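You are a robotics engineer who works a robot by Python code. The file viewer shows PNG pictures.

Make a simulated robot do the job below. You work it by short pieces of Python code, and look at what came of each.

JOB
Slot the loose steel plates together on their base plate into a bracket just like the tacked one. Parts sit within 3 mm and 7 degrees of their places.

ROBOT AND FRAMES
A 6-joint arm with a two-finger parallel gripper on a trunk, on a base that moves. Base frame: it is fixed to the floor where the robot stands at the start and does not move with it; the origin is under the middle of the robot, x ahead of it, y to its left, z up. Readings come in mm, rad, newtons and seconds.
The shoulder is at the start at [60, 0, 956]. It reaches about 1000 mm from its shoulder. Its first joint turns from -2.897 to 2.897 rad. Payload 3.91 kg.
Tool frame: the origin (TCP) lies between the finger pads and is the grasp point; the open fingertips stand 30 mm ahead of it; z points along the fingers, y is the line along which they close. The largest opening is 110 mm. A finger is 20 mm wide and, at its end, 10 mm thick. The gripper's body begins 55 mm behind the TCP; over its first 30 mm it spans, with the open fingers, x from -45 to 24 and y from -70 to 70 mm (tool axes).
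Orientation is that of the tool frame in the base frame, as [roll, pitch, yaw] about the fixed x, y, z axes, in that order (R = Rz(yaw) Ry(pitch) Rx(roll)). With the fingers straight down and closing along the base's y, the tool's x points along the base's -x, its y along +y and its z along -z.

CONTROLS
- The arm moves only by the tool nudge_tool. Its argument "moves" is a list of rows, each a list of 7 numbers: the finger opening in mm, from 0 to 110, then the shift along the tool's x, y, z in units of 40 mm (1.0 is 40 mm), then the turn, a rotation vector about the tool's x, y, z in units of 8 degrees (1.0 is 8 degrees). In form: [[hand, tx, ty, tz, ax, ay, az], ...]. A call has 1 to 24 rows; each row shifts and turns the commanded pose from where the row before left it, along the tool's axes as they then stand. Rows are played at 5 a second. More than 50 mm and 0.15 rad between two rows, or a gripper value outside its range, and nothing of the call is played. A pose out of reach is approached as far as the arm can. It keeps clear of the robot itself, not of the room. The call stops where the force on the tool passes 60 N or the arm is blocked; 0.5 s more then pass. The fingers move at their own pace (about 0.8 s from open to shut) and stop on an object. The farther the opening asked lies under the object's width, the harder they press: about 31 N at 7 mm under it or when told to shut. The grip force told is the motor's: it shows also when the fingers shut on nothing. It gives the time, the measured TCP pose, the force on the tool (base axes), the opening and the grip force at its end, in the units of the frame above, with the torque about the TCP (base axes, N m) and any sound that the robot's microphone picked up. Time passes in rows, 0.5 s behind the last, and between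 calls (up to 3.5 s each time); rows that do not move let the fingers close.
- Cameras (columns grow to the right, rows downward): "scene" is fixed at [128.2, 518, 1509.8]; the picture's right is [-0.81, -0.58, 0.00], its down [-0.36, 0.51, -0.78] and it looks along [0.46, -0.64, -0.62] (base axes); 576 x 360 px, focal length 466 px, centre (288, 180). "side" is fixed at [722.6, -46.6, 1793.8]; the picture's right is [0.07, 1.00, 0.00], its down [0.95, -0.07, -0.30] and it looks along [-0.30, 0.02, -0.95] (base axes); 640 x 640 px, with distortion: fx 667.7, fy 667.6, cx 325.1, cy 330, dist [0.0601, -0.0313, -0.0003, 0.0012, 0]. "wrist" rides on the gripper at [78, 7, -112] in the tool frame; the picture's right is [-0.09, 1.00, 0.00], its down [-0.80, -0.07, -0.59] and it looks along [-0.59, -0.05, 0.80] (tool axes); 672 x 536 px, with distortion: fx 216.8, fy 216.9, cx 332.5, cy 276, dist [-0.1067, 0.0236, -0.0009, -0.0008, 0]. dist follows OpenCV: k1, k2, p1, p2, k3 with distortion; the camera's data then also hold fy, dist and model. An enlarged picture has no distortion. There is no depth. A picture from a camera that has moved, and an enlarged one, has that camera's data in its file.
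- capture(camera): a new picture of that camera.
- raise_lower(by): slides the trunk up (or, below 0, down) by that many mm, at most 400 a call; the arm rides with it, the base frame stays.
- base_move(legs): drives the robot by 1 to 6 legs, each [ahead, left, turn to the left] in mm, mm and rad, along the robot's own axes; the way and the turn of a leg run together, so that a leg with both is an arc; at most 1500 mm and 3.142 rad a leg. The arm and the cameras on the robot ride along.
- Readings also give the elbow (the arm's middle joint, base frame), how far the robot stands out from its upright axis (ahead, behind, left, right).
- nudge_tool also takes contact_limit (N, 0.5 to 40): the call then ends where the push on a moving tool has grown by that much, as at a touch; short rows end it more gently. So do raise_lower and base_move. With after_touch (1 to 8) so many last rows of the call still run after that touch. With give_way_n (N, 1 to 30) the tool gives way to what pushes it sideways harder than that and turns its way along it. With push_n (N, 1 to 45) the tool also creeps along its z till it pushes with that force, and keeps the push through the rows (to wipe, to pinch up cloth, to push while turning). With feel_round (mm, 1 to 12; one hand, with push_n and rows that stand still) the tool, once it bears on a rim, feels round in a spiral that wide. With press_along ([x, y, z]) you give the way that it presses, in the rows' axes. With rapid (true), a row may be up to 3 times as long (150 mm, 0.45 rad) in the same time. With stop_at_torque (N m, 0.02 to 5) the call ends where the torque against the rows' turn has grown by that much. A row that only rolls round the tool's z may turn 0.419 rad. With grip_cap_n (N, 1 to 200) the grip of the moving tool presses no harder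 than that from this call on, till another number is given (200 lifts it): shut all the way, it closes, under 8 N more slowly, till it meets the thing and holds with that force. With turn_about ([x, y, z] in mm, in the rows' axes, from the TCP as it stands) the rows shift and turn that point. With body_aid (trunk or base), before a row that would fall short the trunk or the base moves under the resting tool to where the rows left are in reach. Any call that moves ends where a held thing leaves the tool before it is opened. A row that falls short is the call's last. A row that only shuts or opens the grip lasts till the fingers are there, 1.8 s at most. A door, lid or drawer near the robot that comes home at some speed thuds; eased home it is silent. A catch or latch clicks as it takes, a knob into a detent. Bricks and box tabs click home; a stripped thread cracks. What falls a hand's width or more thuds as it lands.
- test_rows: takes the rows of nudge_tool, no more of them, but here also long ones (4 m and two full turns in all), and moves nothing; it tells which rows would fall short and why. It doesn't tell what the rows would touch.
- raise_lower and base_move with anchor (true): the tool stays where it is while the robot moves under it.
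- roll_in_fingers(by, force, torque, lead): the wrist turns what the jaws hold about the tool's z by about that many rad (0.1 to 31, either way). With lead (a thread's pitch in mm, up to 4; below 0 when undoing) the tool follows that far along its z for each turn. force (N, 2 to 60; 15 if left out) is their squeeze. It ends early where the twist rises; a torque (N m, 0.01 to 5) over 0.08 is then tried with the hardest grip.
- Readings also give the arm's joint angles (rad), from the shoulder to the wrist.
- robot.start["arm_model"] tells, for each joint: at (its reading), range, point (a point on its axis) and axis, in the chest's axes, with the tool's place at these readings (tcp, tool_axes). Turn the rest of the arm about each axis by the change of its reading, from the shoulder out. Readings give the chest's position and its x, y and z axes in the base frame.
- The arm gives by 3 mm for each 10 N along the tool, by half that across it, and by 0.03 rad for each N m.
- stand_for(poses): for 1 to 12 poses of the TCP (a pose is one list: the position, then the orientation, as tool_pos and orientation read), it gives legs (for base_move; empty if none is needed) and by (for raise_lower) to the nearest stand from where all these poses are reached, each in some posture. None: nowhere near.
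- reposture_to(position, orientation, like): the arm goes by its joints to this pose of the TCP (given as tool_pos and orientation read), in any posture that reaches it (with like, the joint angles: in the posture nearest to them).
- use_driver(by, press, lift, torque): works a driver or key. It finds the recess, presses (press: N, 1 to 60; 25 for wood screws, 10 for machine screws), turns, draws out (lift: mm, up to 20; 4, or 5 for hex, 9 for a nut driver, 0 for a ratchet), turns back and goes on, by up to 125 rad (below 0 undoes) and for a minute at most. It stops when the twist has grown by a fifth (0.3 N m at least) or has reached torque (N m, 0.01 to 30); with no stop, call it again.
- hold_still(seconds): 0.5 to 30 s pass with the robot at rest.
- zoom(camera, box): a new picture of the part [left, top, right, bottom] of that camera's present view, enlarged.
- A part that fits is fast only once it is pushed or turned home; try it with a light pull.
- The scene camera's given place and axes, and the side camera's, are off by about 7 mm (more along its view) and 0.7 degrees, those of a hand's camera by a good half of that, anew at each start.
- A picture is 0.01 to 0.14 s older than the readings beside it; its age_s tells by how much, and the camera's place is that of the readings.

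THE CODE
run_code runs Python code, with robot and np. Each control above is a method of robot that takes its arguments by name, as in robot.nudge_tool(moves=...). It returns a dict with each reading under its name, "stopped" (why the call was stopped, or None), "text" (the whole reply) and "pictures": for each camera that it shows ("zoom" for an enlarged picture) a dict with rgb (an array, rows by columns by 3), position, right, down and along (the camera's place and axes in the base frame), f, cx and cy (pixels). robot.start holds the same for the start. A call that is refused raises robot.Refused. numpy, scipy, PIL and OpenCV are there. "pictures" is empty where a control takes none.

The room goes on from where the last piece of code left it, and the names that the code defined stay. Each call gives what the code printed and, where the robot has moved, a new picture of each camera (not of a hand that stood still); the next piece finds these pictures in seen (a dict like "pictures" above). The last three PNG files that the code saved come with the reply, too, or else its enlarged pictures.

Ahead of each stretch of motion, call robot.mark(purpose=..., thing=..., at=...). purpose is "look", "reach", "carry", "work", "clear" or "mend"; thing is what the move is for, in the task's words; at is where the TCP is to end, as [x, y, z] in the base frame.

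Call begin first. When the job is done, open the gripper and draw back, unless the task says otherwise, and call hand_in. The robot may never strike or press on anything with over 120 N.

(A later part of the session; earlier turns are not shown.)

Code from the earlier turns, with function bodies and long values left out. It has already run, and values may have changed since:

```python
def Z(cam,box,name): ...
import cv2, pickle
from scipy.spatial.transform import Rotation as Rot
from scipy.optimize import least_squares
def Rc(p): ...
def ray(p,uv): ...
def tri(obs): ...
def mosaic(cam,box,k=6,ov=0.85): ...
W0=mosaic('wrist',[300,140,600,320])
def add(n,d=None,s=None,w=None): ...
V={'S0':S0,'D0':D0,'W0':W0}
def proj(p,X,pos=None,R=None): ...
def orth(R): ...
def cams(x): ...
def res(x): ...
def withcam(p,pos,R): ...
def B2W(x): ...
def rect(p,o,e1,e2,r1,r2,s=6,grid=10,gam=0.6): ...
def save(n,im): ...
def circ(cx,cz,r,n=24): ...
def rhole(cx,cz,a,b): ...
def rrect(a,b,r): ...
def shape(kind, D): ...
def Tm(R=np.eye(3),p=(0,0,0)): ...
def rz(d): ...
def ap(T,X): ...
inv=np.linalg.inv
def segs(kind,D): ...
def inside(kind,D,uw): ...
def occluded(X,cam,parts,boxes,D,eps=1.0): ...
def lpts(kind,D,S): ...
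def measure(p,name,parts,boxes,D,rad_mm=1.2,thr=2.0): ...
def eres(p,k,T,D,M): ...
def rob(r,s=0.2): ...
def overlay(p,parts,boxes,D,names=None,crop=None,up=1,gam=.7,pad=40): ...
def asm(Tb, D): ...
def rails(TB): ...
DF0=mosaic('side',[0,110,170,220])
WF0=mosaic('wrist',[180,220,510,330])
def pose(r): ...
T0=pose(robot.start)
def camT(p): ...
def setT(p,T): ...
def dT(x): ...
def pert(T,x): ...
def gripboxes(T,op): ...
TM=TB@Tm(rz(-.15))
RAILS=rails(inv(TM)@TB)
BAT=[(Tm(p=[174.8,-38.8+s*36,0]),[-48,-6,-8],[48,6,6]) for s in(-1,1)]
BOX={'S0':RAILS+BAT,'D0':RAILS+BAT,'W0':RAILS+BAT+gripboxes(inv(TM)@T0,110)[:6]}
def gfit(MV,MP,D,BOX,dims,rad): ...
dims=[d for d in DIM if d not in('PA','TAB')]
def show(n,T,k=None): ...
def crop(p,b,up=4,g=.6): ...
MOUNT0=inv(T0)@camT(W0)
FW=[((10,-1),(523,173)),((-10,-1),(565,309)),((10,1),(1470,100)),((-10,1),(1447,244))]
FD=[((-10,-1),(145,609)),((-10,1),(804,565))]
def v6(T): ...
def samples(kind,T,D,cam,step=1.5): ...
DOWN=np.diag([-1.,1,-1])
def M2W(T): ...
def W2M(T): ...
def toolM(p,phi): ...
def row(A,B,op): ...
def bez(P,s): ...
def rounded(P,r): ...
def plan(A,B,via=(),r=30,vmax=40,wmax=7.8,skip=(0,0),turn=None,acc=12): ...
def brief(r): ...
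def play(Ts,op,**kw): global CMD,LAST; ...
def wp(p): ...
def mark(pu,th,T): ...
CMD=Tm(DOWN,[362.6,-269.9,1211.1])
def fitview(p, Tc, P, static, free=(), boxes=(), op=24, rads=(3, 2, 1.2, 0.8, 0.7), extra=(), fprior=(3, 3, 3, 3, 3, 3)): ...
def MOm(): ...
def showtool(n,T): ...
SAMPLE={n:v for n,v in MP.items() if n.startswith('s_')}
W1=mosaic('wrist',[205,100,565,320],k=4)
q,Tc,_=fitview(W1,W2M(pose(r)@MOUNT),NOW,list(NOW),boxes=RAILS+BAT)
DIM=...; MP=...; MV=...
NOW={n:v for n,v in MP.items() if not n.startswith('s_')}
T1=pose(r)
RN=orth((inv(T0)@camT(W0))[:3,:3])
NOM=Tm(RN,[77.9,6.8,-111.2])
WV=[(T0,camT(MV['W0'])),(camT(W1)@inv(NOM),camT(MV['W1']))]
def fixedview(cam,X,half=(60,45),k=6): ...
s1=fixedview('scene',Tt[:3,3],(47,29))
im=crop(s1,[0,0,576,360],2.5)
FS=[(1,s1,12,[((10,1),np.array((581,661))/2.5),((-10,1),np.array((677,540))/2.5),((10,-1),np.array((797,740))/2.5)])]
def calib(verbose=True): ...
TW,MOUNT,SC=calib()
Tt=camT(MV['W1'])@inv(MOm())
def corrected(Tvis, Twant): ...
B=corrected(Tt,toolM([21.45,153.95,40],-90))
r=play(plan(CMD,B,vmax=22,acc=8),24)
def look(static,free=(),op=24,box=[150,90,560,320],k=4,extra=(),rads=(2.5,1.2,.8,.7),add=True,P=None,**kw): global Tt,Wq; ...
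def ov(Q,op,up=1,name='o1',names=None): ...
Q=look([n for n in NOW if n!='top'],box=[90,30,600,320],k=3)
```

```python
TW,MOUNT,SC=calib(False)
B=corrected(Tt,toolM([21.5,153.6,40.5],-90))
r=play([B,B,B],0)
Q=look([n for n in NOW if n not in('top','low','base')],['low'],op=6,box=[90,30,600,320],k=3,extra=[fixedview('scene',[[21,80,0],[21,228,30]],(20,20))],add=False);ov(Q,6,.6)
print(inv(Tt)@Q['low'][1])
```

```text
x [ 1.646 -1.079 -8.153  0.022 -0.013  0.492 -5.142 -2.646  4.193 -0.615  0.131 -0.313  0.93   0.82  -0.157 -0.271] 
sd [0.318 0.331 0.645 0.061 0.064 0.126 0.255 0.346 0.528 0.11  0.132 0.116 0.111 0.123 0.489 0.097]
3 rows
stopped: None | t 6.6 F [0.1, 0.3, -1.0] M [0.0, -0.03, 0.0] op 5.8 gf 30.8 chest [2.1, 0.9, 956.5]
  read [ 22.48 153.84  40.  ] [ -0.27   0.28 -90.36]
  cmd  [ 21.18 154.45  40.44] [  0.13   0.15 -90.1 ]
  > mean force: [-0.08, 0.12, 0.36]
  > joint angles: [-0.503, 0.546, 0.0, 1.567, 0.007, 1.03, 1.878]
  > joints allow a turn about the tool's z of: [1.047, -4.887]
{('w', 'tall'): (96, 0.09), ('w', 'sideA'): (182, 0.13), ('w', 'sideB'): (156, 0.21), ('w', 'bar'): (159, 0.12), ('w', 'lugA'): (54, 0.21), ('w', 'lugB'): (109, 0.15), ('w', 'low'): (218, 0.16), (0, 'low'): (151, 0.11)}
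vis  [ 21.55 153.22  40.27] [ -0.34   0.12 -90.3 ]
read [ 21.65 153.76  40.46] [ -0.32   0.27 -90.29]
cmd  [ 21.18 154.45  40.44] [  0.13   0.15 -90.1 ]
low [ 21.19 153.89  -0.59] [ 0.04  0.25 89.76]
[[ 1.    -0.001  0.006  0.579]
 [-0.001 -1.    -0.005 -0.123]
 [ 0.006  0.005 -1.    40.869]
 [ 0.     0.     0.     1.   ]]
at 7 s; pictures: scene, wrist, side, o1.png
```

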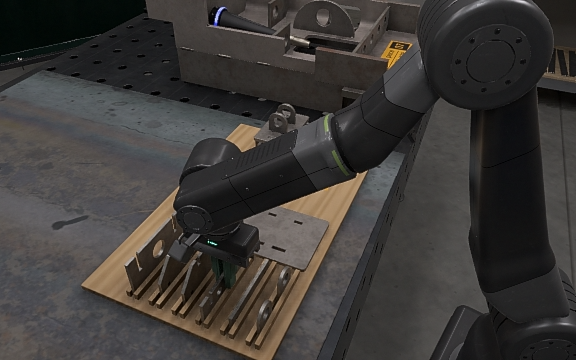

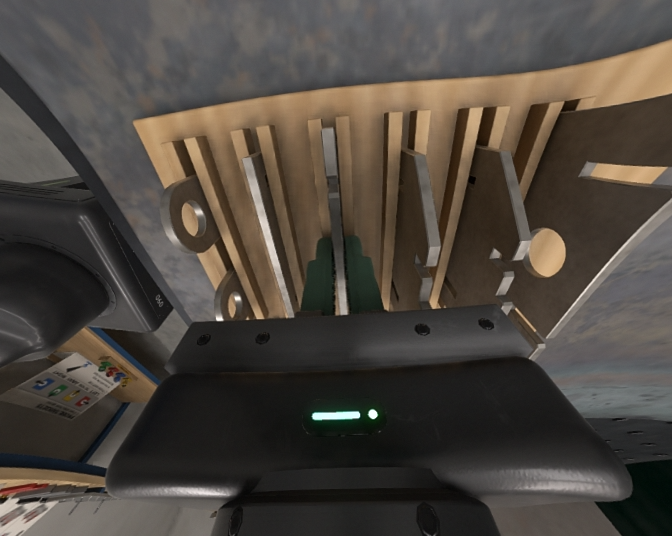

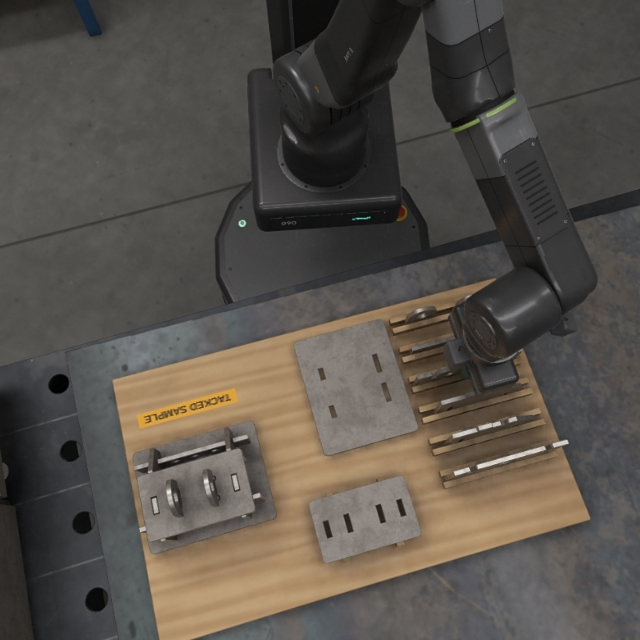

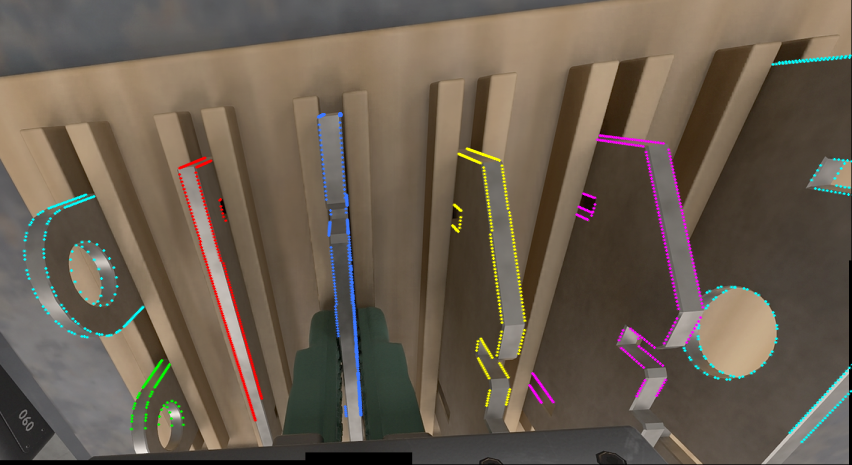

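```python
from scipy.spatial import cKDTree
def cloud(k,T,st=3):
    A,B,t=segs(k,DIM);pts=[a+(b-a)*s for a,b in zip(A,B) for s in np.linspace(0,1,max(2,int(np.linalg.norm(b-a)/1.5)))]
    lo,hi=A.min(0),A.max(0);g=np.stack(np.meshgrid(np.arange(lo[0],hi[0],st),np.arange(lo[1],hi[1],st)),-1).reshape(-1,2)
    q=np.vstack([pts,g[inside(k,DIM,g)]]);return ap(T,np.vstack([np.c_[q[:,0],np.full(len(q),y),q[:,1]] for y in(-t/2,0,t/2)]))
def bcloud(bs,st=3): return np.vstack([ap(T,np.stack(np.meshgrid(*[np.linspace(a,b,max(2,int((b-a)/st))) for a,b in zip(lo,hi)]),-1).reshape(-1,3)) for T,lo,hi in bs])
def clearance(Ts,held=None,G=None,op=6):
    tree=cKDTree(np.vstack([cloud(*v) for n,v in {**NOW,**SAMPLE}.items() if n!=held]+[bcloud(RAILS+BAT)]))
    ops=op if hasattr(op,'__len__') else [op]*len(Ts);out=[]
    h=cloud(NOW[held][0],G) if held else None
    for T,o in zip(Ts,ops):
        T=W2M(T);g=bcloud(gripboxes(np.eye(4),o)[:7],5)
        out.append((tuple(int(round(v)) for v in T[:3,3]),int(round(Rot.from_matrix(T[:3,:3]@DOWN).as_euler('xyz',degrees=True)[2])),round(float(tree.query(ap(T,h))[0].min()),1) if held else None,round(float(tree.query(ap(T,g))[0].min()),1)))
    for o in out: print(o)
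    return out
G=inv(Tt)@Q['low'][1]
B=M2W(toolM([0.5,-39.53,40.9+13],0.3))
p0=W2M(CMD)[:3,3]
Ts=plan(CMD,B,via=[wp([p0[0],p0[1],135]),wp([0.5,-39.53,135])],r=[(40,60),(80,65)],skip=(90,25),vmax=35,acc=8)
c=clearance(Ts,'low',G)
assert min(x[2] for x in c[2:-1])>8
mark('carry','low plate with three holes',M2W(toolM([0.5,-39.53,40.9],0)))
r=play(Ts,0)
```

```text
((21, 154, 48), -90, 0.4, 11.7)
((21, 154, 63), -90, 10.0, 16.9)
((21, 154, 87), -90, 33.9, 19.9)
((20, 148, 118), -90, 39.8, 33.0)
((18, 128, 131), -85, 43.9, 42.6)
((17, 111, 134), -77, 45.9, 48.5)
((15, 93, 135), -69, 50.3, 53.0)
((13, 75, 135), -61, 58.6, 57.8)
((11, 56, 135), -53, 56.2, 65.8)
((9, 38, 135), -46, 57.1, 76.2)
((7, 20, 134), -38, 64.8, 88.8)
((5, 2, 130), -30, 78.5, 99.1)
((3, -14, 123), -22, 74.3, 91.9)
((2, -28, 111), -14, 62.1, 79.7)
((1, -36, 95), -7, 46.3, 63.8)
((1, -39, 77), 0, 28.1, 45.7)
((0, -40, 61), 0, 12.3, 29.9)
((0, -40, 54), 0, 5.3, 22.9)
18 rows
stopped: None | t 10.7 F [-0.5, 0.2, -2.7] M [0.01, 0.0, 0.01] op 6.4 gf 30.9 chest [0.5, 1.0, 956.5]
  read [  2.   -39.31  54.41] [0.02 0.24 0.  ]
  cmd  [  0.5  -39.53  53.9 ] [-0.   0.   0.3]
  > joint angles: [-0.082, 0.504, 0.0, 1.587, 0.0, 1.054, -0.119]
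  > joints allow a turn about the tool's z of: [3.142, -2.793]
at 11 s; pictures: scene, wrist, side
```

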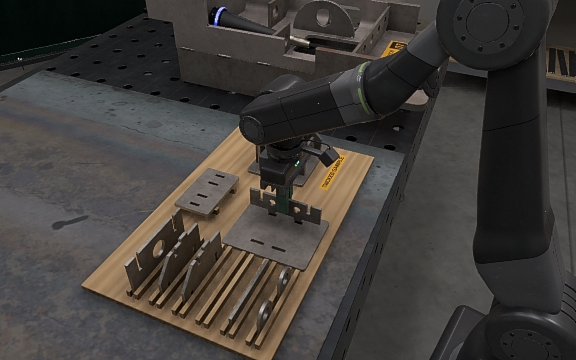

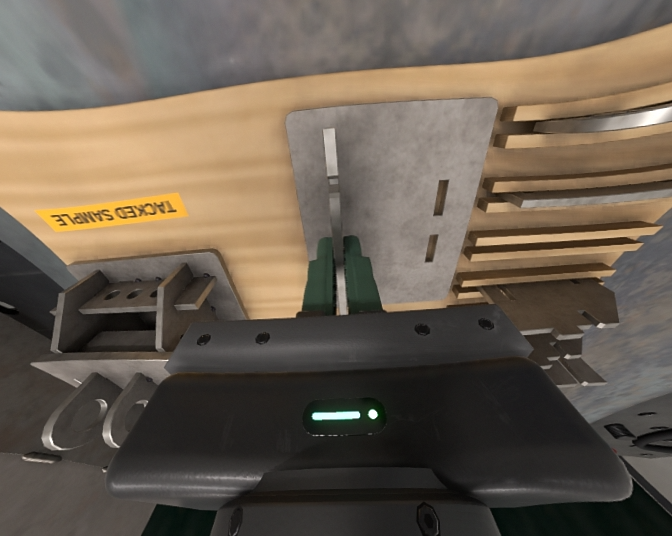

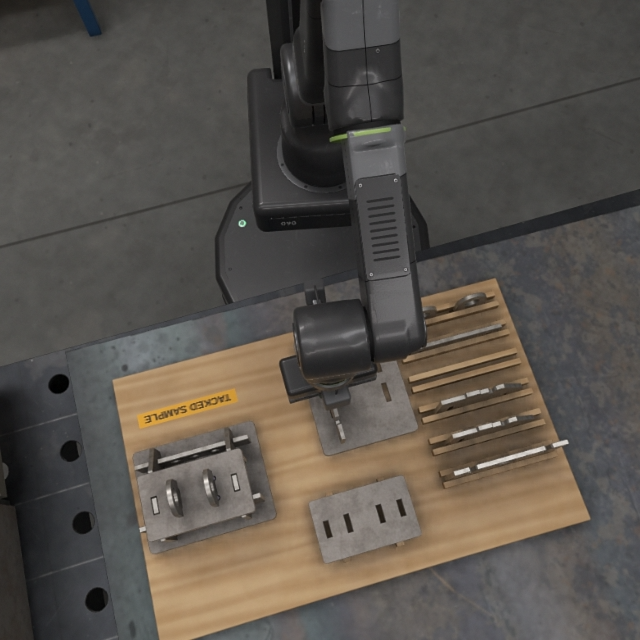

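```python
def corners(k,T): A,B,t=segs(k,DIM);return ap(T,np.c_[A[:,0],0*A[:,0],A[:,1]])
def lookheld(n,static,op=6,box=[110,60,600,330],k=3,add=True,side=True,guess=None,**kw):
    global EX,G
    T=W2M(pose(LAST))@G if guess is None else guess;NOW[n]=(NOW[n][0],T);X=corners(*NOW[n])
    EX=[fixedview('scene',X,(14,14))]+([fixedview('side',X,(14,14))] if side else [])
    Q=look(static,[n],op=op,box=box,k=k,extra=EX,add=add,P={**NOW,**SAMPLE},**kw);NOW[n]=Q[n];G=inv(Tt)@Q[n][1];print('G',G[:3,3],Rot.from_matrix(G[:3,:3]).as_euler('xyz',degrees=True))
    gb=gripboxes(Tt,op);ims=[overlay(e,Q,gb,DIM,names=[n],up=2 if i==0 else 1.5,pad=50) for i,e in enumerate(EX)]
    ims.append(overlay(Wq,Q,RAILS+gb[:7],DIM,names=[n,'base'],up=1));save('o1',hcat(ims));return Q
def hcat(ims): H=max(i.shape[0] for i in ims);return np.hstack([np.pad(i,((0,H-i.shape[0]),(0,4),(0,0))) for i in ims])
Q=lookheld('low',['base','bar','lugA','sideB','s_base','s_low','s_sideB'])
```

```text
{('w', 'base'): (366, 0.12), ('w', 'bar'): (107, 0.16), ('w', 'lugA'): (55, 0.19), ('w', 'sideB'): (51, 0.15), ('w', 's_base'): (224, 0.15), ('w', 's_low'): (215, 0.14), ('w', 's_sideB'): (93, 0.15), ('w', 'low'): (163, 0.23), (0, 'low'): (296, 0.05), (1, 'low'): (140, 0.11)}
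vis  [  1.95 -38.99  54.11] [-0.11  0.46  0.23]
read [  2.76 -39.25  54.13] [0.03 0.29 0.18]
cmd  [  0.5  -39.53  53.9 ] [-0.   0.   0.3]
low [  1.15 -39.34  12.89] [   0.21   -0.1  -179.94]
G [ 0.473 -0.265 41.223] [-179.898   -0.359    0.175]
at 11 s; pictures: none, as the robot has not moved
```

View /workdir/runs/start0/o1.png

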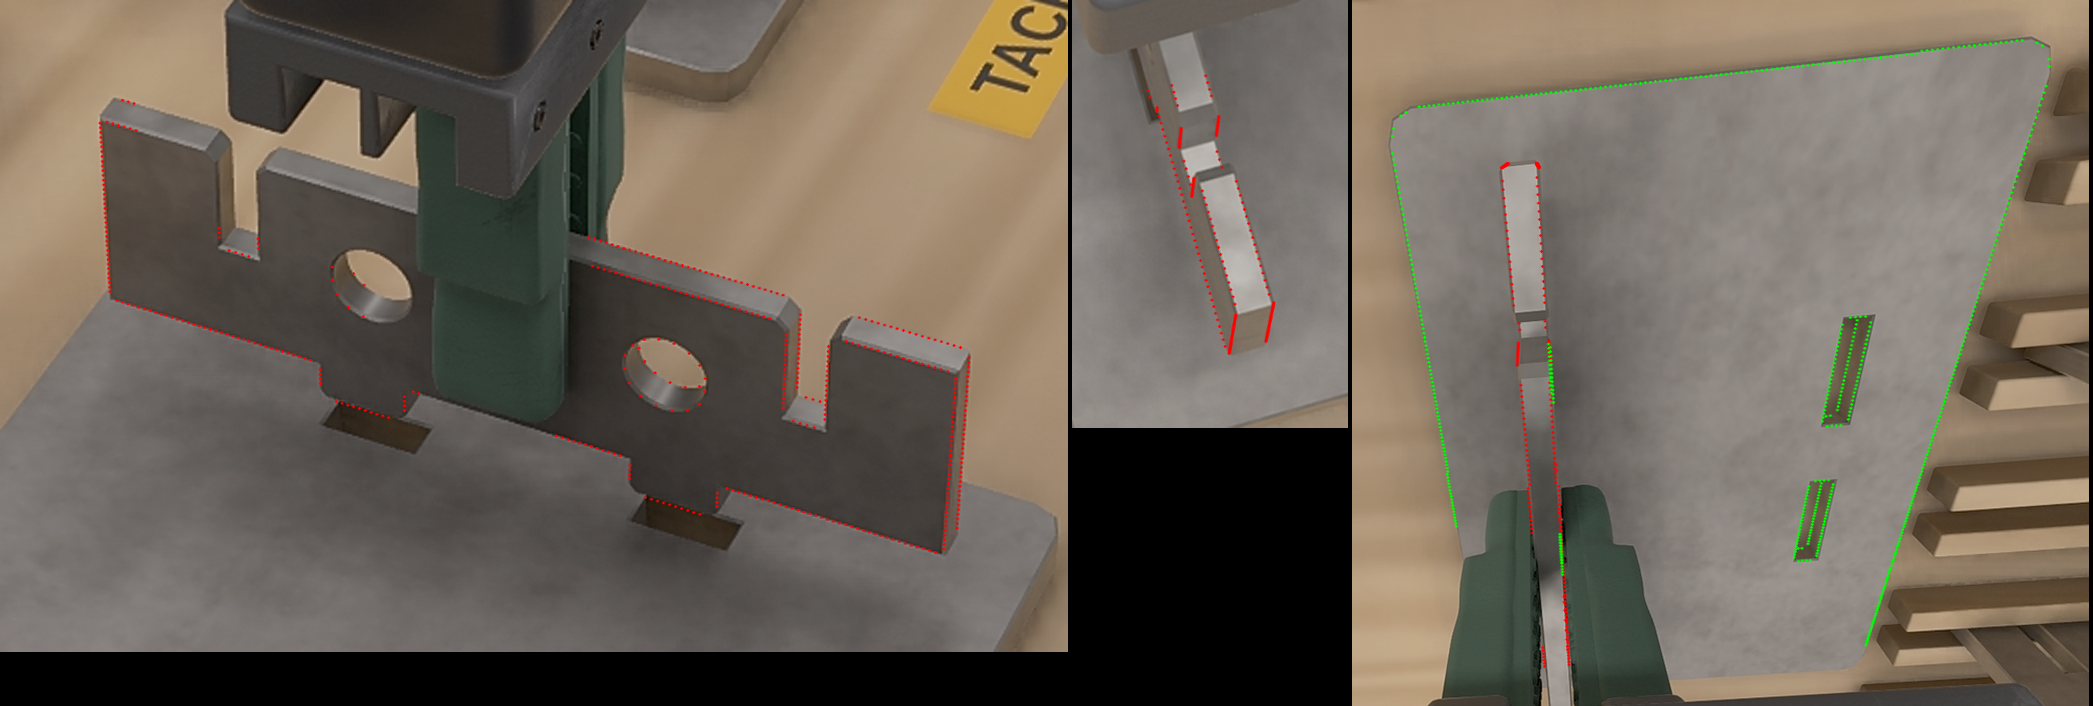

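```python
def shift(T,d): T=T.copy();T[:3,3]+=TW[:3,:3]@np.array(d,float)*SC;return T
mark('work','low plate with three holes',shift(CMD,[-1.1,-.15,-13]))
Ts=[shift(CMD,[-1.1,-.15,-z]) for z in(2,5,8,11,13.5,14.2)]
r=play(Ts,0,contact_limit=9)
Q=lookheld('low',['base','bar','lugA','sideB','s_base','s_low','s_sideB'],add=False)
```

```text
6 rows
stopped: None | t 12.1 F [1.2, 1.3, 4.6] M [-0.02, 0.37, -0.02] op 6.4 gf 30.9 chest [0.2, 1.2, 956.7]
  read [  0.74 -40.58  41.04] [0.2  0.18 0.23]
  cmd  [ -0.6  -39.68  39.7 ] [-0.   0.   0.3]
  > joint angles: [-0.079, 0.524, 0.0, 1.604, 0.003, 1.018, -0.126]
  > joints allow a turn about the tool's z of: [3.142, -2.793]
{('w', 'base'): (345, 0.09), ('w', 'bar'): (90, 0.14), ('w', 'lugA'): (31, 0.22), ('w', 'sideB'): (14, 0.23), ('w', 's_base'): (192, 0.14), ('w', 's_low'): (150, 0.13), ('w', 's_sideB'): (74, 0.18), ('w', 'low'): (165, 0.24), (0, 'low'): (271, 0.08), (1, 'low'): (137, 0.11)}
vis  [  0.35 -39.68  41.3 ] [-0.07  0.43  0.27]
read [  0.81 -40.29  41.9 ] [0.16 0.17 0.25]
cmd  [ -0.6  -39.68  39.7 ] [-0.   0.   0.3]
low [ -0.42 -40.01   0.06] [   0.1    -0.09 -179.93]
G [ 0.469 -0.279 41.25 ] [-179.974   -0.339    0.2  ]
at 12 s; pictures: scene, wrist, side
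```

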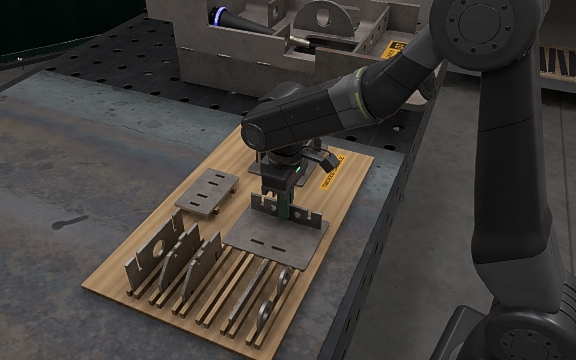

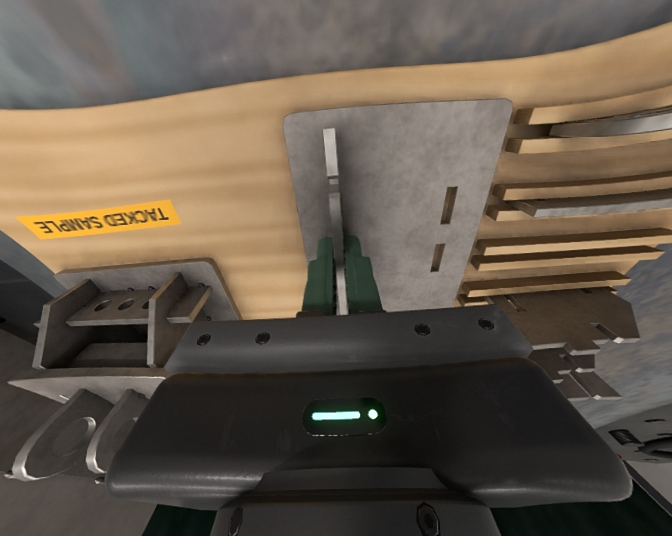

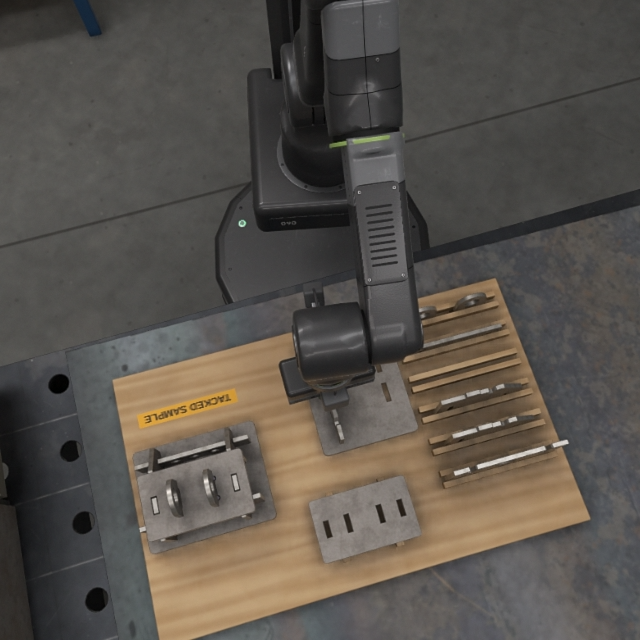

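```python
TW,MOUNT,SC=calib(True)
def release(th,op=24,dz=1.0):
    mark('clear',th,shift(CMD,[0,0,60]));return play([shift(CMD,[0,0,dz])]*3,op)
r=release('low plate with three holes')
p0=W2M(CMD)[:3,3]
B=M2W(toolM([154.9,154,59],90.2))
Ts=plan(CMD,B,via=[wp([p0[0],p0[1],140]),wp([154.9,154,140])],r=[(60,80),(60,36)],skip=(50,80),vmax=38,acc=8)
c=clearance(Ts,op=24)
assert min(x[3] for x in c)>6
mark('reach','tall plate with the big hole',B)
r=play(Ts,24)
Q=look(['tall','sideA','sideB','bar','lugA','lugB'],box=[90,30,600,320],k=3);ov(Q,24,.6)
```

```text
w 0 [-0.544 -0.565  0.891 -0.069  0.066 -0.102]
w 1 [ 0.47   0.378 -0.727  0.105  0.112  0.151]
w 2 [-0.496  0.03   0.413 -0.256 -0.37  -0.09 ]
w 3 [ 0.536  0.2    0.057  0.156  0.183 -0.08 ]
fs [0.682 1.56 ]
fs [-0.348  0.275]
fs [-0.29   0.259]
x [ 1.899 -1.034 -8.128  0.062 -0.018  0.503 -5.077 -2.504  4.11  -0.519  0.102 -0.377  0.949  0.849 -0.145 -0.264] 
sd [0.268 0.257 0.605 0.055 0.058 0.117 0.215 0.333 0.51  0.09  0.111 0.108 0.107 0.119 0.489 0.096]
3 rows
stopped: None | t 13.4 F [-0.4, -0.8, 0.4] M [0.02, 0.04, 0.01] op 24.3 gf 0.1 chest [0.3, 1.0, 956.5]
  read [  0.02 -40.86  40.72] [0.17 0.3  0.22]
  cmd  [ -0.85 -39.65  40.68] [-0.02  0.01  0.29]
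  > mean force: [-0.06, -0.03, 0.03]
  > joint angles: [-0.079, 0.522, 0.0, 1.606, 0.003, 1.018, -0.126]
  > joints allow a turn about the tool's z of: [3.142, -2.793]
((-1, -40, 48), 0, None, 8.7)
((-1, -40, 63), 0, None, 8.7)
((-1, -40, 86), 0, None, 17.4)
((3, -35, 108), 7, None, 37.7)
((11, -24, 125), 15, None, 54.3)
((23, -10, 135), 22, None, 63.9)
((37, 7, 139), 30, None, 70.7)
((50, 24, 140), 37, None, 68.1)
((64, 41, 140), 45, None, 56.3)
((78, 58, 140), 53, None, 49.5)
((92, 75, 140), 60, None, 48.1)
((105, 92, 140), 68, None, 45.7)
((119, 109, 140), 76, None, 40.5)
((133, 126, 138), 83, None, 38.3)
((146, 143, 131), 90, None, 31.5)
((155, 154, 104), 90, None, 10.1)
((155, 154, 81), 90, None, 8.5)
((155, 154, 66), 90, None, 7.3)
((155, 154, 59), 90, None, 7.3)
19 rows
stopped: None | t 18.3 F [-0.4, 0.0, 0.8] M [0.0, -0.01, 0.04] op 24.3 gf 0.0 chest [1.1, 0.4, 955.0]
  read [154.35 154.53  57.6 ] [ 0.05  0.26 90.01]
  cmd  [154.9 154.   59. ] [ 0.   0.  90.2]
  > joint angles: [-0.438, 0.782, 0.0, 1.096, -0.002, 1.262, -1.332]
  > joints allow a turn about the tool's z of: [4.363, -1.571]
{('w', 'tall'): (239, 0.08), ('w', 'sideA'): (195, 0.12), ('w', 'sideB'): (250, 0.11), ('w', 'bar'): (144, 0.08), ('w', 'lugB'): (57, 0.25)}
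vis  [154.72 154.24  58.74] [ 0.01  0.16 90.12]
read [154.94 153.63  60.07] [ 0.04  0.11 90.16]
cmd  [154.9 154.   59. ] [ 0.   0.  90.2]
at 18 s; pictures: scene, wrist, side, o1.png
```

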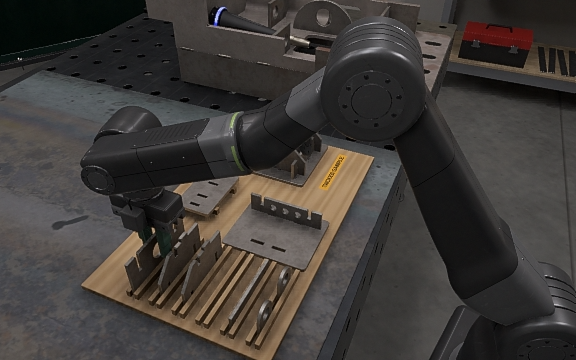

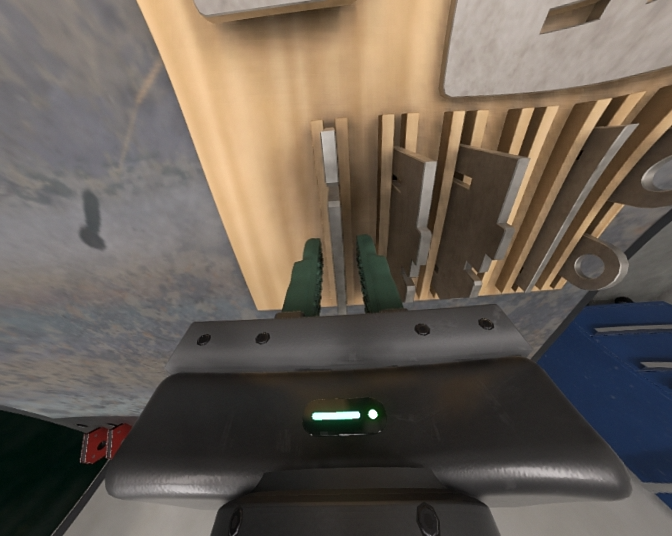

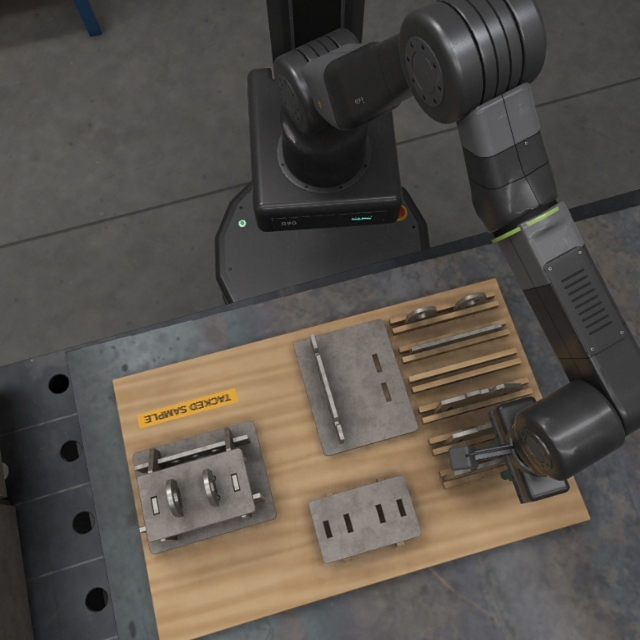

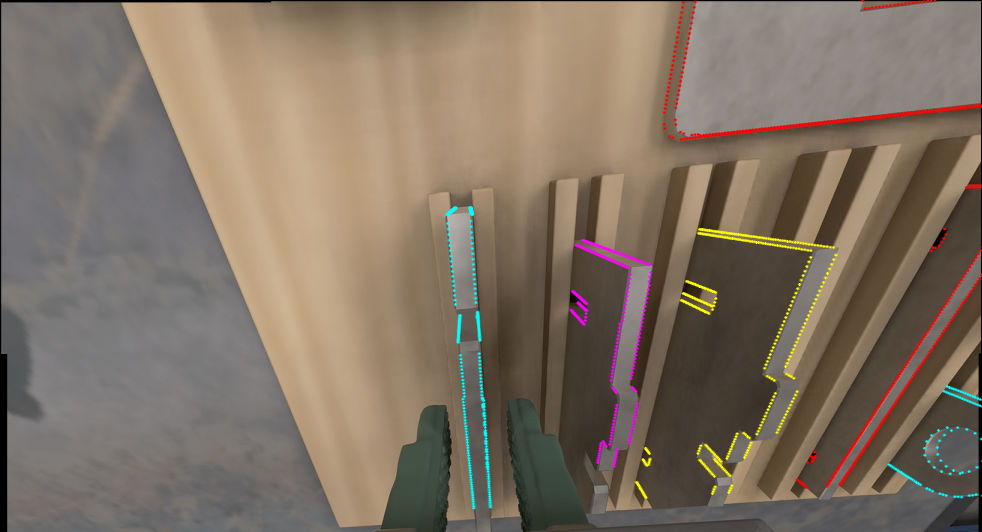

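```python
TW,MOUNT,SC=calib(False)
r=play([CMD]*3,0)
assert 4<r['opening']<8 and r['grasp_force']>20
G=inv(Tt)@NOW['tall'][1]
B=M2W(toolM([-0.5,39.45,59.9+14],-0.3))
p0=W2M(CMD)[:3,3]
Ts=plan(CMD,B,via=[wp([p0[0],p0[1],168]),wp([-0.5,39.45,168])],r=[(35,50),(60,55)],skip=(95,45),vmax=35,acc=8)
c=clearance(Ts,'tall',G)
assert min(x[2] for x in c[2:-1])>10
mark('carry','tall plate with the big hole',M2W(toolM([0,39.5,59.9],0)))
r=play(Ts,0)
Q=lookheld('tall',['base','bar','lugA','lugB','sideB','sideA'])
```

```text
x [ 1.988 -1.109 -7.917  0.083 -0.023  0.462 -4.978 -2.473  4.321 -0.494  0.061 -0.339  0.904  0.8   -0.148 -0.277] 
sd [0.234 0.223 0.585 0.048 0.05  0.104 0.175 0.324 0.485 0.074 0.093 0.099 0.096 0.112 0.489 0.095]
3 rows
stopped: None | t 19.7 F [0.5, -0.3, -0.4] M [0.01, -0.06, -0.05] op 5.8 gf 31.0 chest [1.2, 0.4, 955.0]
  read [154.72 154.88  57.47] [-0.01  0.22 90.55]
  cmd  [154.84 154.23  58.77] [ 0.    0.01 90.22]
  > mean force: [0.48, -0.17, -0.22]
  > joint angles: [-0.438, 0.782, 0.0, 1.096, -0.003, 1.262, -1.339]
  > joints allow a turn about the tool's z of: [4.363, -1.571]
((155, 154, 66), 90, 0.3, 16.2)
((155, 154, 82), 90, 9.3, 17.0)
((155, 154, 106), 90, 33.3, 27.0)
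((155, 154, 137), 90, 38.5, 45.8)
((145, 147, 159), 86, 35.7, 61.5)
((131, 136, 166), 78, 32.5, 66.5)
((115, 125, 168), 70, 32.0, 68.2)
((100, 114, 168), 63, 31.8, 68.4)
((85, 103, 168), 55, 31.9, 69.3)
((70, 92, 168), 47, 37.1, 70.5)
((55, 80, 168), 39, 39.4, 74.8)
((39, 69, 168), 31, 39.5, 78.9)
((24, 58, 164), 24, 42.1, 81.6)
((11, 48, 154), 16, 42.4, 82.1)
((3, 42, 139), 8, 43.9, 78.3)
((0, 40, 120), 0, 52.1, 71.7)
((-1, 39, 97), 0, 29.2, 56.8)
((0, 39, 81), 0, 13.6, 45.6)
((0, 39, 74), 0, 6.4, 41.5)
19 rows
stopped: None | t 23.8 F [-0.1, 0.1, -4.4] M [-0.04, 0.0, 0.0] op 5.8 gf 30.9 chest [0.8, -0.1, 955.0]
  read [-0.18 38.93 74.47] [-0.08 -0.15 -0.04]
  cmd  [-0.5  39.45 73.9 ] [ 0.   0.  -0.3]
  > joint angles: [-0.26, 0.443, 0.0, 1.613, 0.0, 1.086, 0.063]
  > joints allow a turn about the tool's z of: [2.793, -2.967]
{('w', 'base'): (301, 0.08), ('w', 'bar'): (218, 0.14), ('w', 'lugA'): (116, 0.23), ('w', 'lugB'): (92, 0.29), ('w', 'sideB'): (106, 0.24), ('w', 'tall'): (182, 0.11), (0, 'tall'): (344, 0.08), (1, 'tall'): (189, 0.28)}
vis  [-0.68 38.3  76.62] [-0.32 -0.35 -0.03]
read [-0.21 38.33 75.57] [-0.1   0.09  0.03]
cmd  [-0.5  39.45 73.9 ] [ 0.   0.  -0.3]
tall [-0.29 37.9  16.51] [-0.27 -0.16 -0.2 ]
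G [-0.02  -0.058 60.114] [-179.946   -0.19  -179.834]
at 24 s; pictures: scene, wrist, side
```

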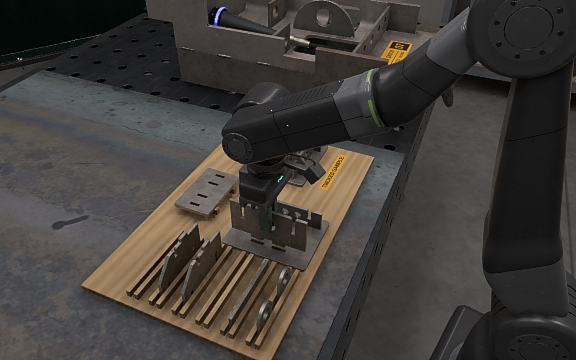

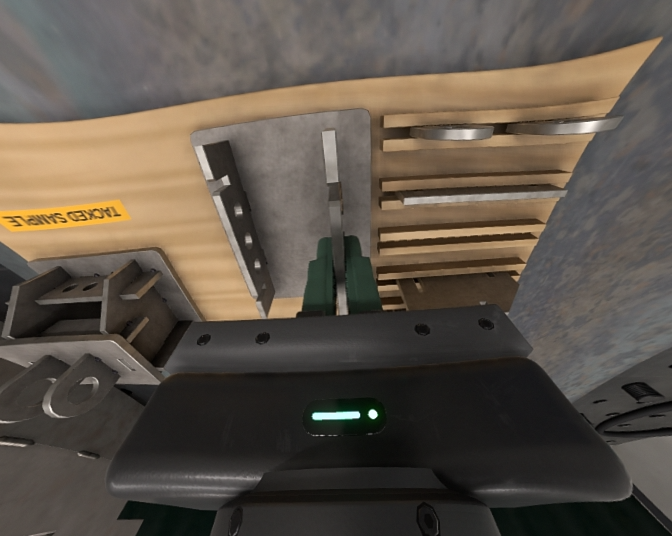

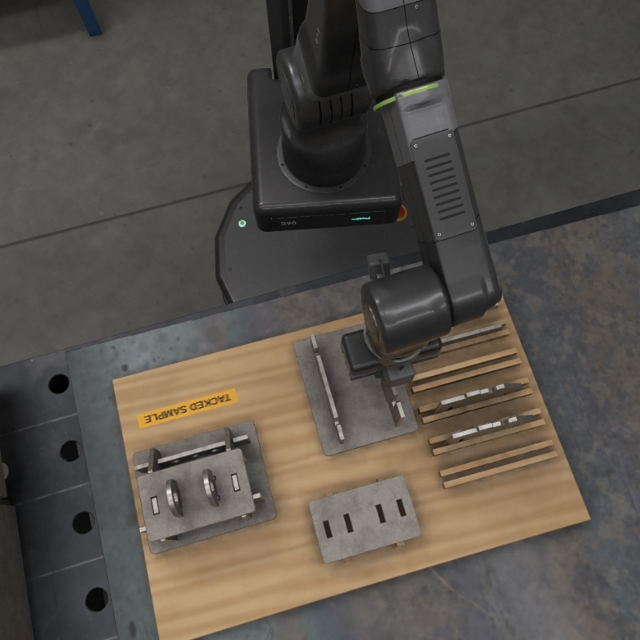

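View /workdir/runs/start0/o1.png

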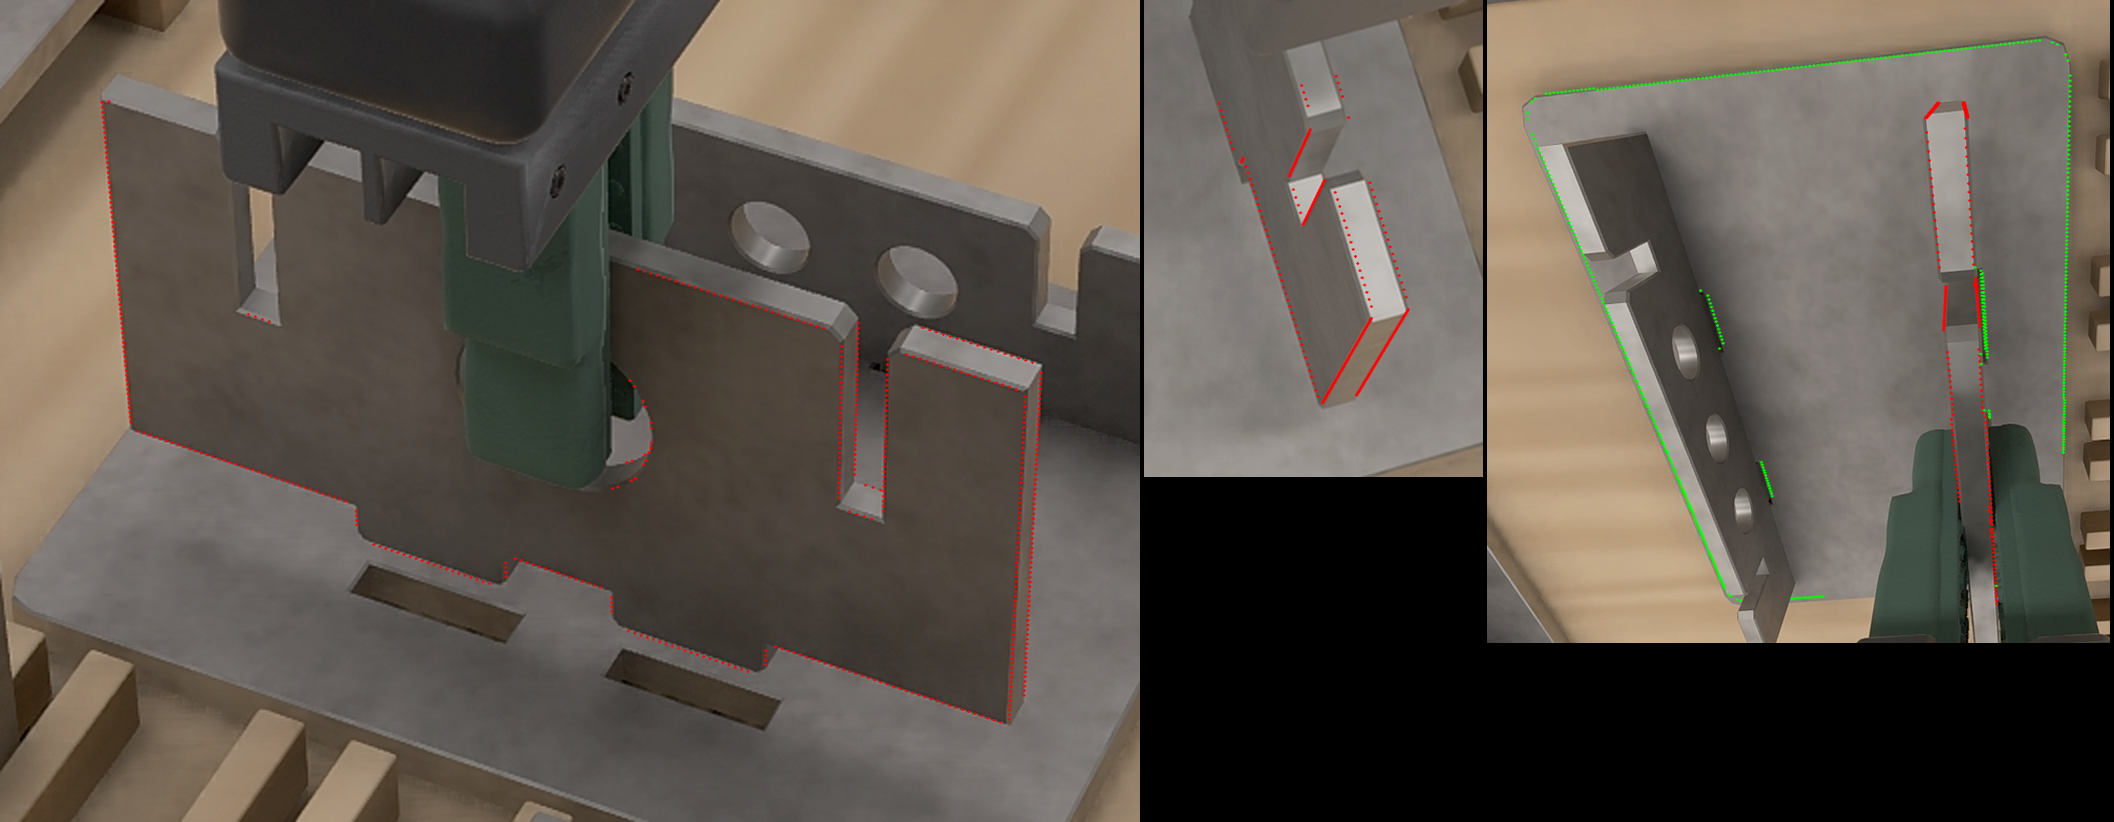

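```python
WV.pop()
Q=lookheld('tall',['base','bar','lugA','lugB','sideB','sideA'])
```

```text
{('w', 'base'): (301, 0.07), ('w', 'bar'): (217, 0.13), ('w', 'lugA'): (118, 0.22), ('w', 'lugB'): (94, 0.29), ('w', 'sideB'): (107, 0.24), ('w', 'tall'): (182, 0.11), (0, 'tall'): (344, 0.09), (1, 'tall'): (189, 0.28)}
vis  [-0.67 38.32 76.61] [-0.33 -0.34 -0.03]
read [-0.21 38.33 75.57] [-0.1   0.09  0.03]
cmd  [-0.5  39.45 73.9 ] [ 0.   0.  -0.3]
tall [-0.3  37.91 16.52] [-0.27 -0.16 -0.2 ]
G [-0.012 -0.06  60.093] [-179.938   -0.181 -179.831]
at 24 s; pictures: none, as the robot has not moved
```

```python
def fitfixed(views,P,free,boxes=(),rads=(1.5,1,.7,.7),fprior=(3,3,3,3,3,3)):
    P=dict(P);P0=dict(P)
    for rad in rads:
        Ms={(i,n):measure(e,n,P,boxes,DIM,rad) for i,e in enumerate(views) for n in free};Ms={k:m for k,m in Ms.items() if m}
        def un(x): Q=dict(P);Q.update({n:(P[n][0],pert(P[n][1],x[6*i:6+6*i])) for i,n in enumerate(free)});return Q
        def f(x):
            Q=un(x);return np.concatenate([rob(eres(views[v],*Q[n],DIM,m),max(.2,rad/3))*m['w'] for (v,n),m in Ms.items()]+[v6(inv(P0[n][1])@Q[n][1])/np.array(fprior) for n in free])
        P=un(least_squares(f,np.zeros(6*len(free)),max_nfev=15).x)
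    print({(v,n):(len(m['w']),round(float(np.median(abs(eres(views[v],*P[n],DIM,m)))),2)) for (v,n),m in Ms.items()})
    for n in free: show(n,P[n][1],P[n][0])
    return P
Xb=np.array([[x,y,z] for x in(-84,84) for y in(-67,67) for z in(0,90)])
FV=[fixedview('scene',Xb,(5,5)),fixedview('side',Xb,(5,5))]
Q2=fitfixed(FV,NOW,['tall','low','base'],gripboxes(Tt,6)+RAILS)
NOW['low']=Q2['low']
W5=mosaic('wrist',[20,80,640,400],k=3)
ALL={**NOW,**SAMPLE}
def fitintr(items):
    # items: (view in model frame, parts, names, boxes)
    K=np.zeros(5);Ts=[camT(it[0]) for it in items]
    def pj(p,T,K,X):
        c=ap(inv(T),X);u=c[:,:2]/c[:,2:];u=u*(1+K[3]*.01*(u**2).sum(1,keepdims=True))*(1+.01*np.array([K[0],K[0]+K[4]]))+K[1:3]*.01
        return u*p['f']+[p['cx'],p['cy']]
    Ms={(i,n):measure(it[0],n,it[1],it[3],DIM,1.0) for i,it in enumerate(items) for n in it[2]};Ms={k:m for k,m in Ms.items() if m}
    Xs={(i,n):ap(items[i][1][n][1],lpts(items[i][1][n][0],DIM,m['S'])[0]) for (i,n),m in Ms.items()}
    def rs(x): return {(i,n):((pj(items[i][0],pert(Ts[i],x[5+6*i:11+6*i]),x[:5],Xs[i,n])-m['uv'])*m['n']).sum(1)/m['sc'] for (i,n),m in Ms.items()}
    for w in(1e4,1):
        s=least_squares(lambda x:np.concatenate([rob(r)*Ms[k]['w'] for k,r in rs(x).items()]+[x[:5]*w]),np.zeros(5+6*len(items)))
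        print(s.cost,s.x[:5],s.x[5:].reshape(-1,6),{k:round(float(np.median(abs(r))),2) for k,r in rs(s.x).items()})
st=['base','low','bar','lugA','lugB','sideB','s_base','s_low','s_sideA','s_sideB','s_top']
q5,Tc5,_=fitview(W5,camT(Wq),ALL,st,boxes=RAILS,op=6,rads=(1.5,1,.7));showtool('vis',Tc5@inv(MOm()))
fitintr([(q5,ALL,st,RAILS+gripboxes(Tt,6)[:7]),(MV['W1'],MP,['tall','sideA','sideB','low','bar','lugA','lugB','base'],BOX['W1'])])
```

```text
{(0, 'tall'): (344, 0.06), (0, 'low'): (174, 0.05), (0, 'base'): (442, 0.09), (1, 'tall'): (190, 0.11), (1, 'low'): (419, 0.02), (1, 'base'): (459, 0.06)}
tall [ 0.03 37.46 15.88] [-0.13 -0.23 -0.02]
low [ -0.44 -40.03   0.05] [   0.07    0.05 -179.78]
base [-0.12 -0.02 -3.92] [-0.15 -0.1   0.21]
{('w', 'base'): (317, 0.15), ('w', 'low'): (392, 0.1), ('w', 'bar'): (218, 0.17), ('w', 'lugA'): (118, 0.16), ('w', 'lugB'): (122, 0.27), ('w', 'sideB'): (108, 0.14), ('w', 's_base'): (307, 0.09), ('w', 's_low'): (264, 0.09), ('w', 's_sideA'): (67, 0.23), ('w', 's_sideB'): (157, 0.11), ('w', 's_top'): (139, 0.1)}
vis [-0.28 37.87 75.58] [ 0.06 -0.03  0.  ]
912.8879196041112 [-0. -0.  0.  0.  0.] [[ 0.064 -0.018  0.07   0.007  0.04  -0.001]
 [-0.012  0.02  -0.018 -0.009 -0.006 -0.002]] {(0, 'base'): 0.17, (0, 'low'): 0.13, (0, 'bar'): 0.19, (0, 'lugA'): 0.31, (0, 'lugB'): 0.39, (0, 'sideB'): 0.14, (0, 's_base'): 0.09, (0, 's_low'): 0.1, (0, 's_sideA'): 0.23, (0, 's_sideB'): 0.12, (0, 's_top'): 0.09, (1, 'tall'): 0.04, (1, 'sideA'): 0.09, (1, 'sideB'): 0.11, (1, 'low'): 0.04, (1, 'bar'): 0.03, (1, 'lugA'): 0.17, (1, 'lugB'): 0.2, (1, 'base'): 0.44}
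895.0674639108177 [ 0.092 -0.     0.032  0.092  0.052] [[-0.083  0.196  0.265 -0.086  0.041 -0.026]
 [-0.112  0.272  0.163 -0.061 -0.053  0.006]] {(0, 'base'): 0.16, (0, 'low'): 0.13, (0, 'bar'): 0.18, (0, 'lugA'): 0.32, (0, 'lugB'): 0.35, (0, 'sideB'): 0.13, (0, 's_base'): 0.06, (0, 's_low'): 0.09, (0, 's_sideA'): 0.25, (0, 's_sideB'): 0.13, (0, 's_top'): 0.08, (1, 'tall'): 0.04, (1, 'sideA'): 0.09, (1, 'sideB'): 0.12, (1, 'low'): 0.06, (1, 'bar'): 0.04, (1, 'lugA'): 0.15, (1, 'lugB'): 0.22, (1, 'base'): 0.44}
at 24 s; pictures: 193_zoom.png, 194_zoom.png, 195_zoom.png
```

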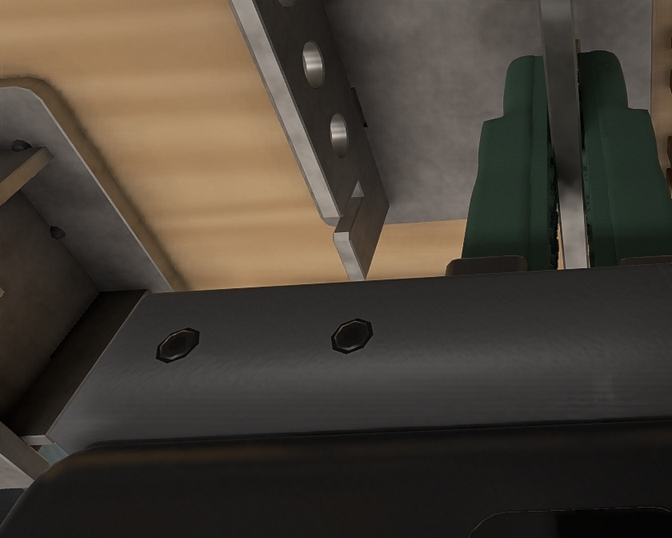

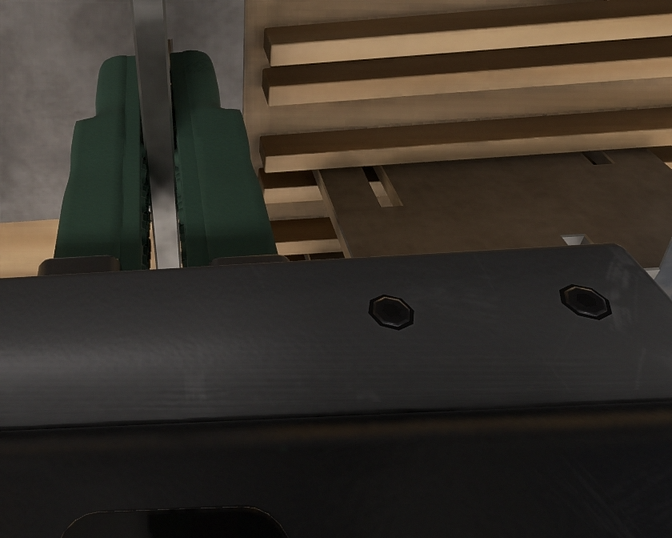

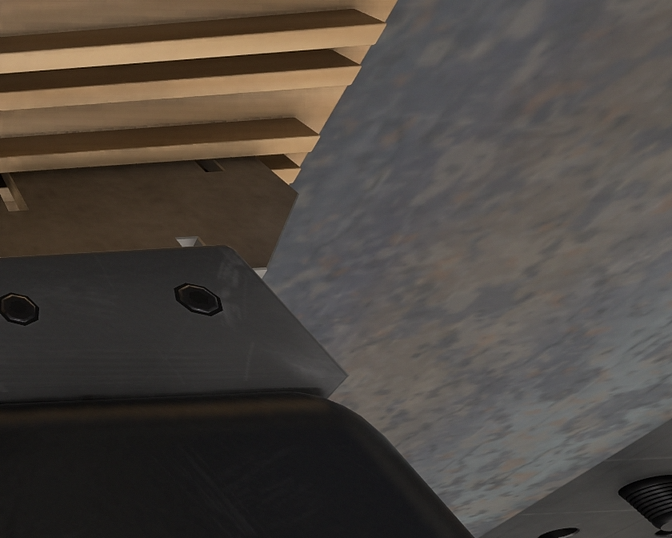

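```python
_=fitfixed([MV['S0'],MV['D0']],MP,['base'],RAILS)
WV[-1]=(WV[-1][0],Tc5);NOW['base']=Q2['base'];NOW['tall']=Q2['tall'];DIM['TAB']=7.0
Tt=Tc5@inv(MOm());G=inv(Tt)@NOW['tall'][1]
def turn(T,d): T=T.copy();T[:3,:3]=rz(d)@T[:3,:3];return T
mark('work','tall plate with the big hole',shift(CMD,[-.3,1.8,-16]))
r=play([turn(shift(CMD,[-.3*s,1.8*s,-z]),.4) for s,z in((.7,3),(1,6.5))],0)
def lookfixed(n,others=('base',),op=6,pic=True):
    global FV
    if n: NOW[n]=(NOW[n][0],W2M(pose(LAST))@G)
    X=np.vstack([Xb]+([corners(*NOW[n])] if n else []))
    FV=[fixedview('scene',X,(5,5)),fixedview('side',X,(5,5))];gb=gripboxes(W2M(pose(LAST)),op)+RAILS
    fr=([n] if n else [])+list(others)
    Q=fitfixed(FV,NOW,fr,gb,rads=(2,1.2,.7,.7));NOW.update(Q)
    save('o1',hcat([overlay(FV[0],Q,gb,DIM,names=fr,up=1.3,pad=10),overlay(FV[1],Q,gb,DIM,names=fr,up=.85,pad=10)]))
lookfixed('tall',('base','low'))
```

```text
{(0, 'base'): (619, 0.09), (1, 'base'): (735, 0.06)}
base [-0.07  0.01 -3.97] [-0.06 -0.04  0.23]
2 rows
stopped: None | t 24.6 F [0.5, 0.9, -4.6] M [0.0, -0.01, 0.01] op 5.8 gf 31.2 chest [0.8, -0.1, 955.0]
  read [-1.02 39.8  67.23] [-0.08 -0.15 -0.04]
  cmd  [-0.8  41.25 67.4 ] [0.  0.  0.1]
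  > joint angles: [-0.264, 0.45, 0.0, 1.621, 0.0, 1.068, 0.066]
  > joints allow a turn about the tool's z of: [2.793, -2.967]
{(0, 'tall'): (329, 0.06), (0, 'base'): (388, 0.08), (0, 'low'): (166, 0.04), (1, 'tall'): (190, 0.1), (1, 'base'): (458, 0.06), (1, 'low'): (418, 0.02)}
tall [-0.54 40.56  8.09] [-0.12 -0.15 -0.04]
base [-0.12 -0.02 -3.89] [-0.15 -0.13  0.21]
low [ -0.44 -40.03   0.07] [   0.07    0.06 -179.78]
at 25 s; pictures: scene, wrist, side, o1.png
```

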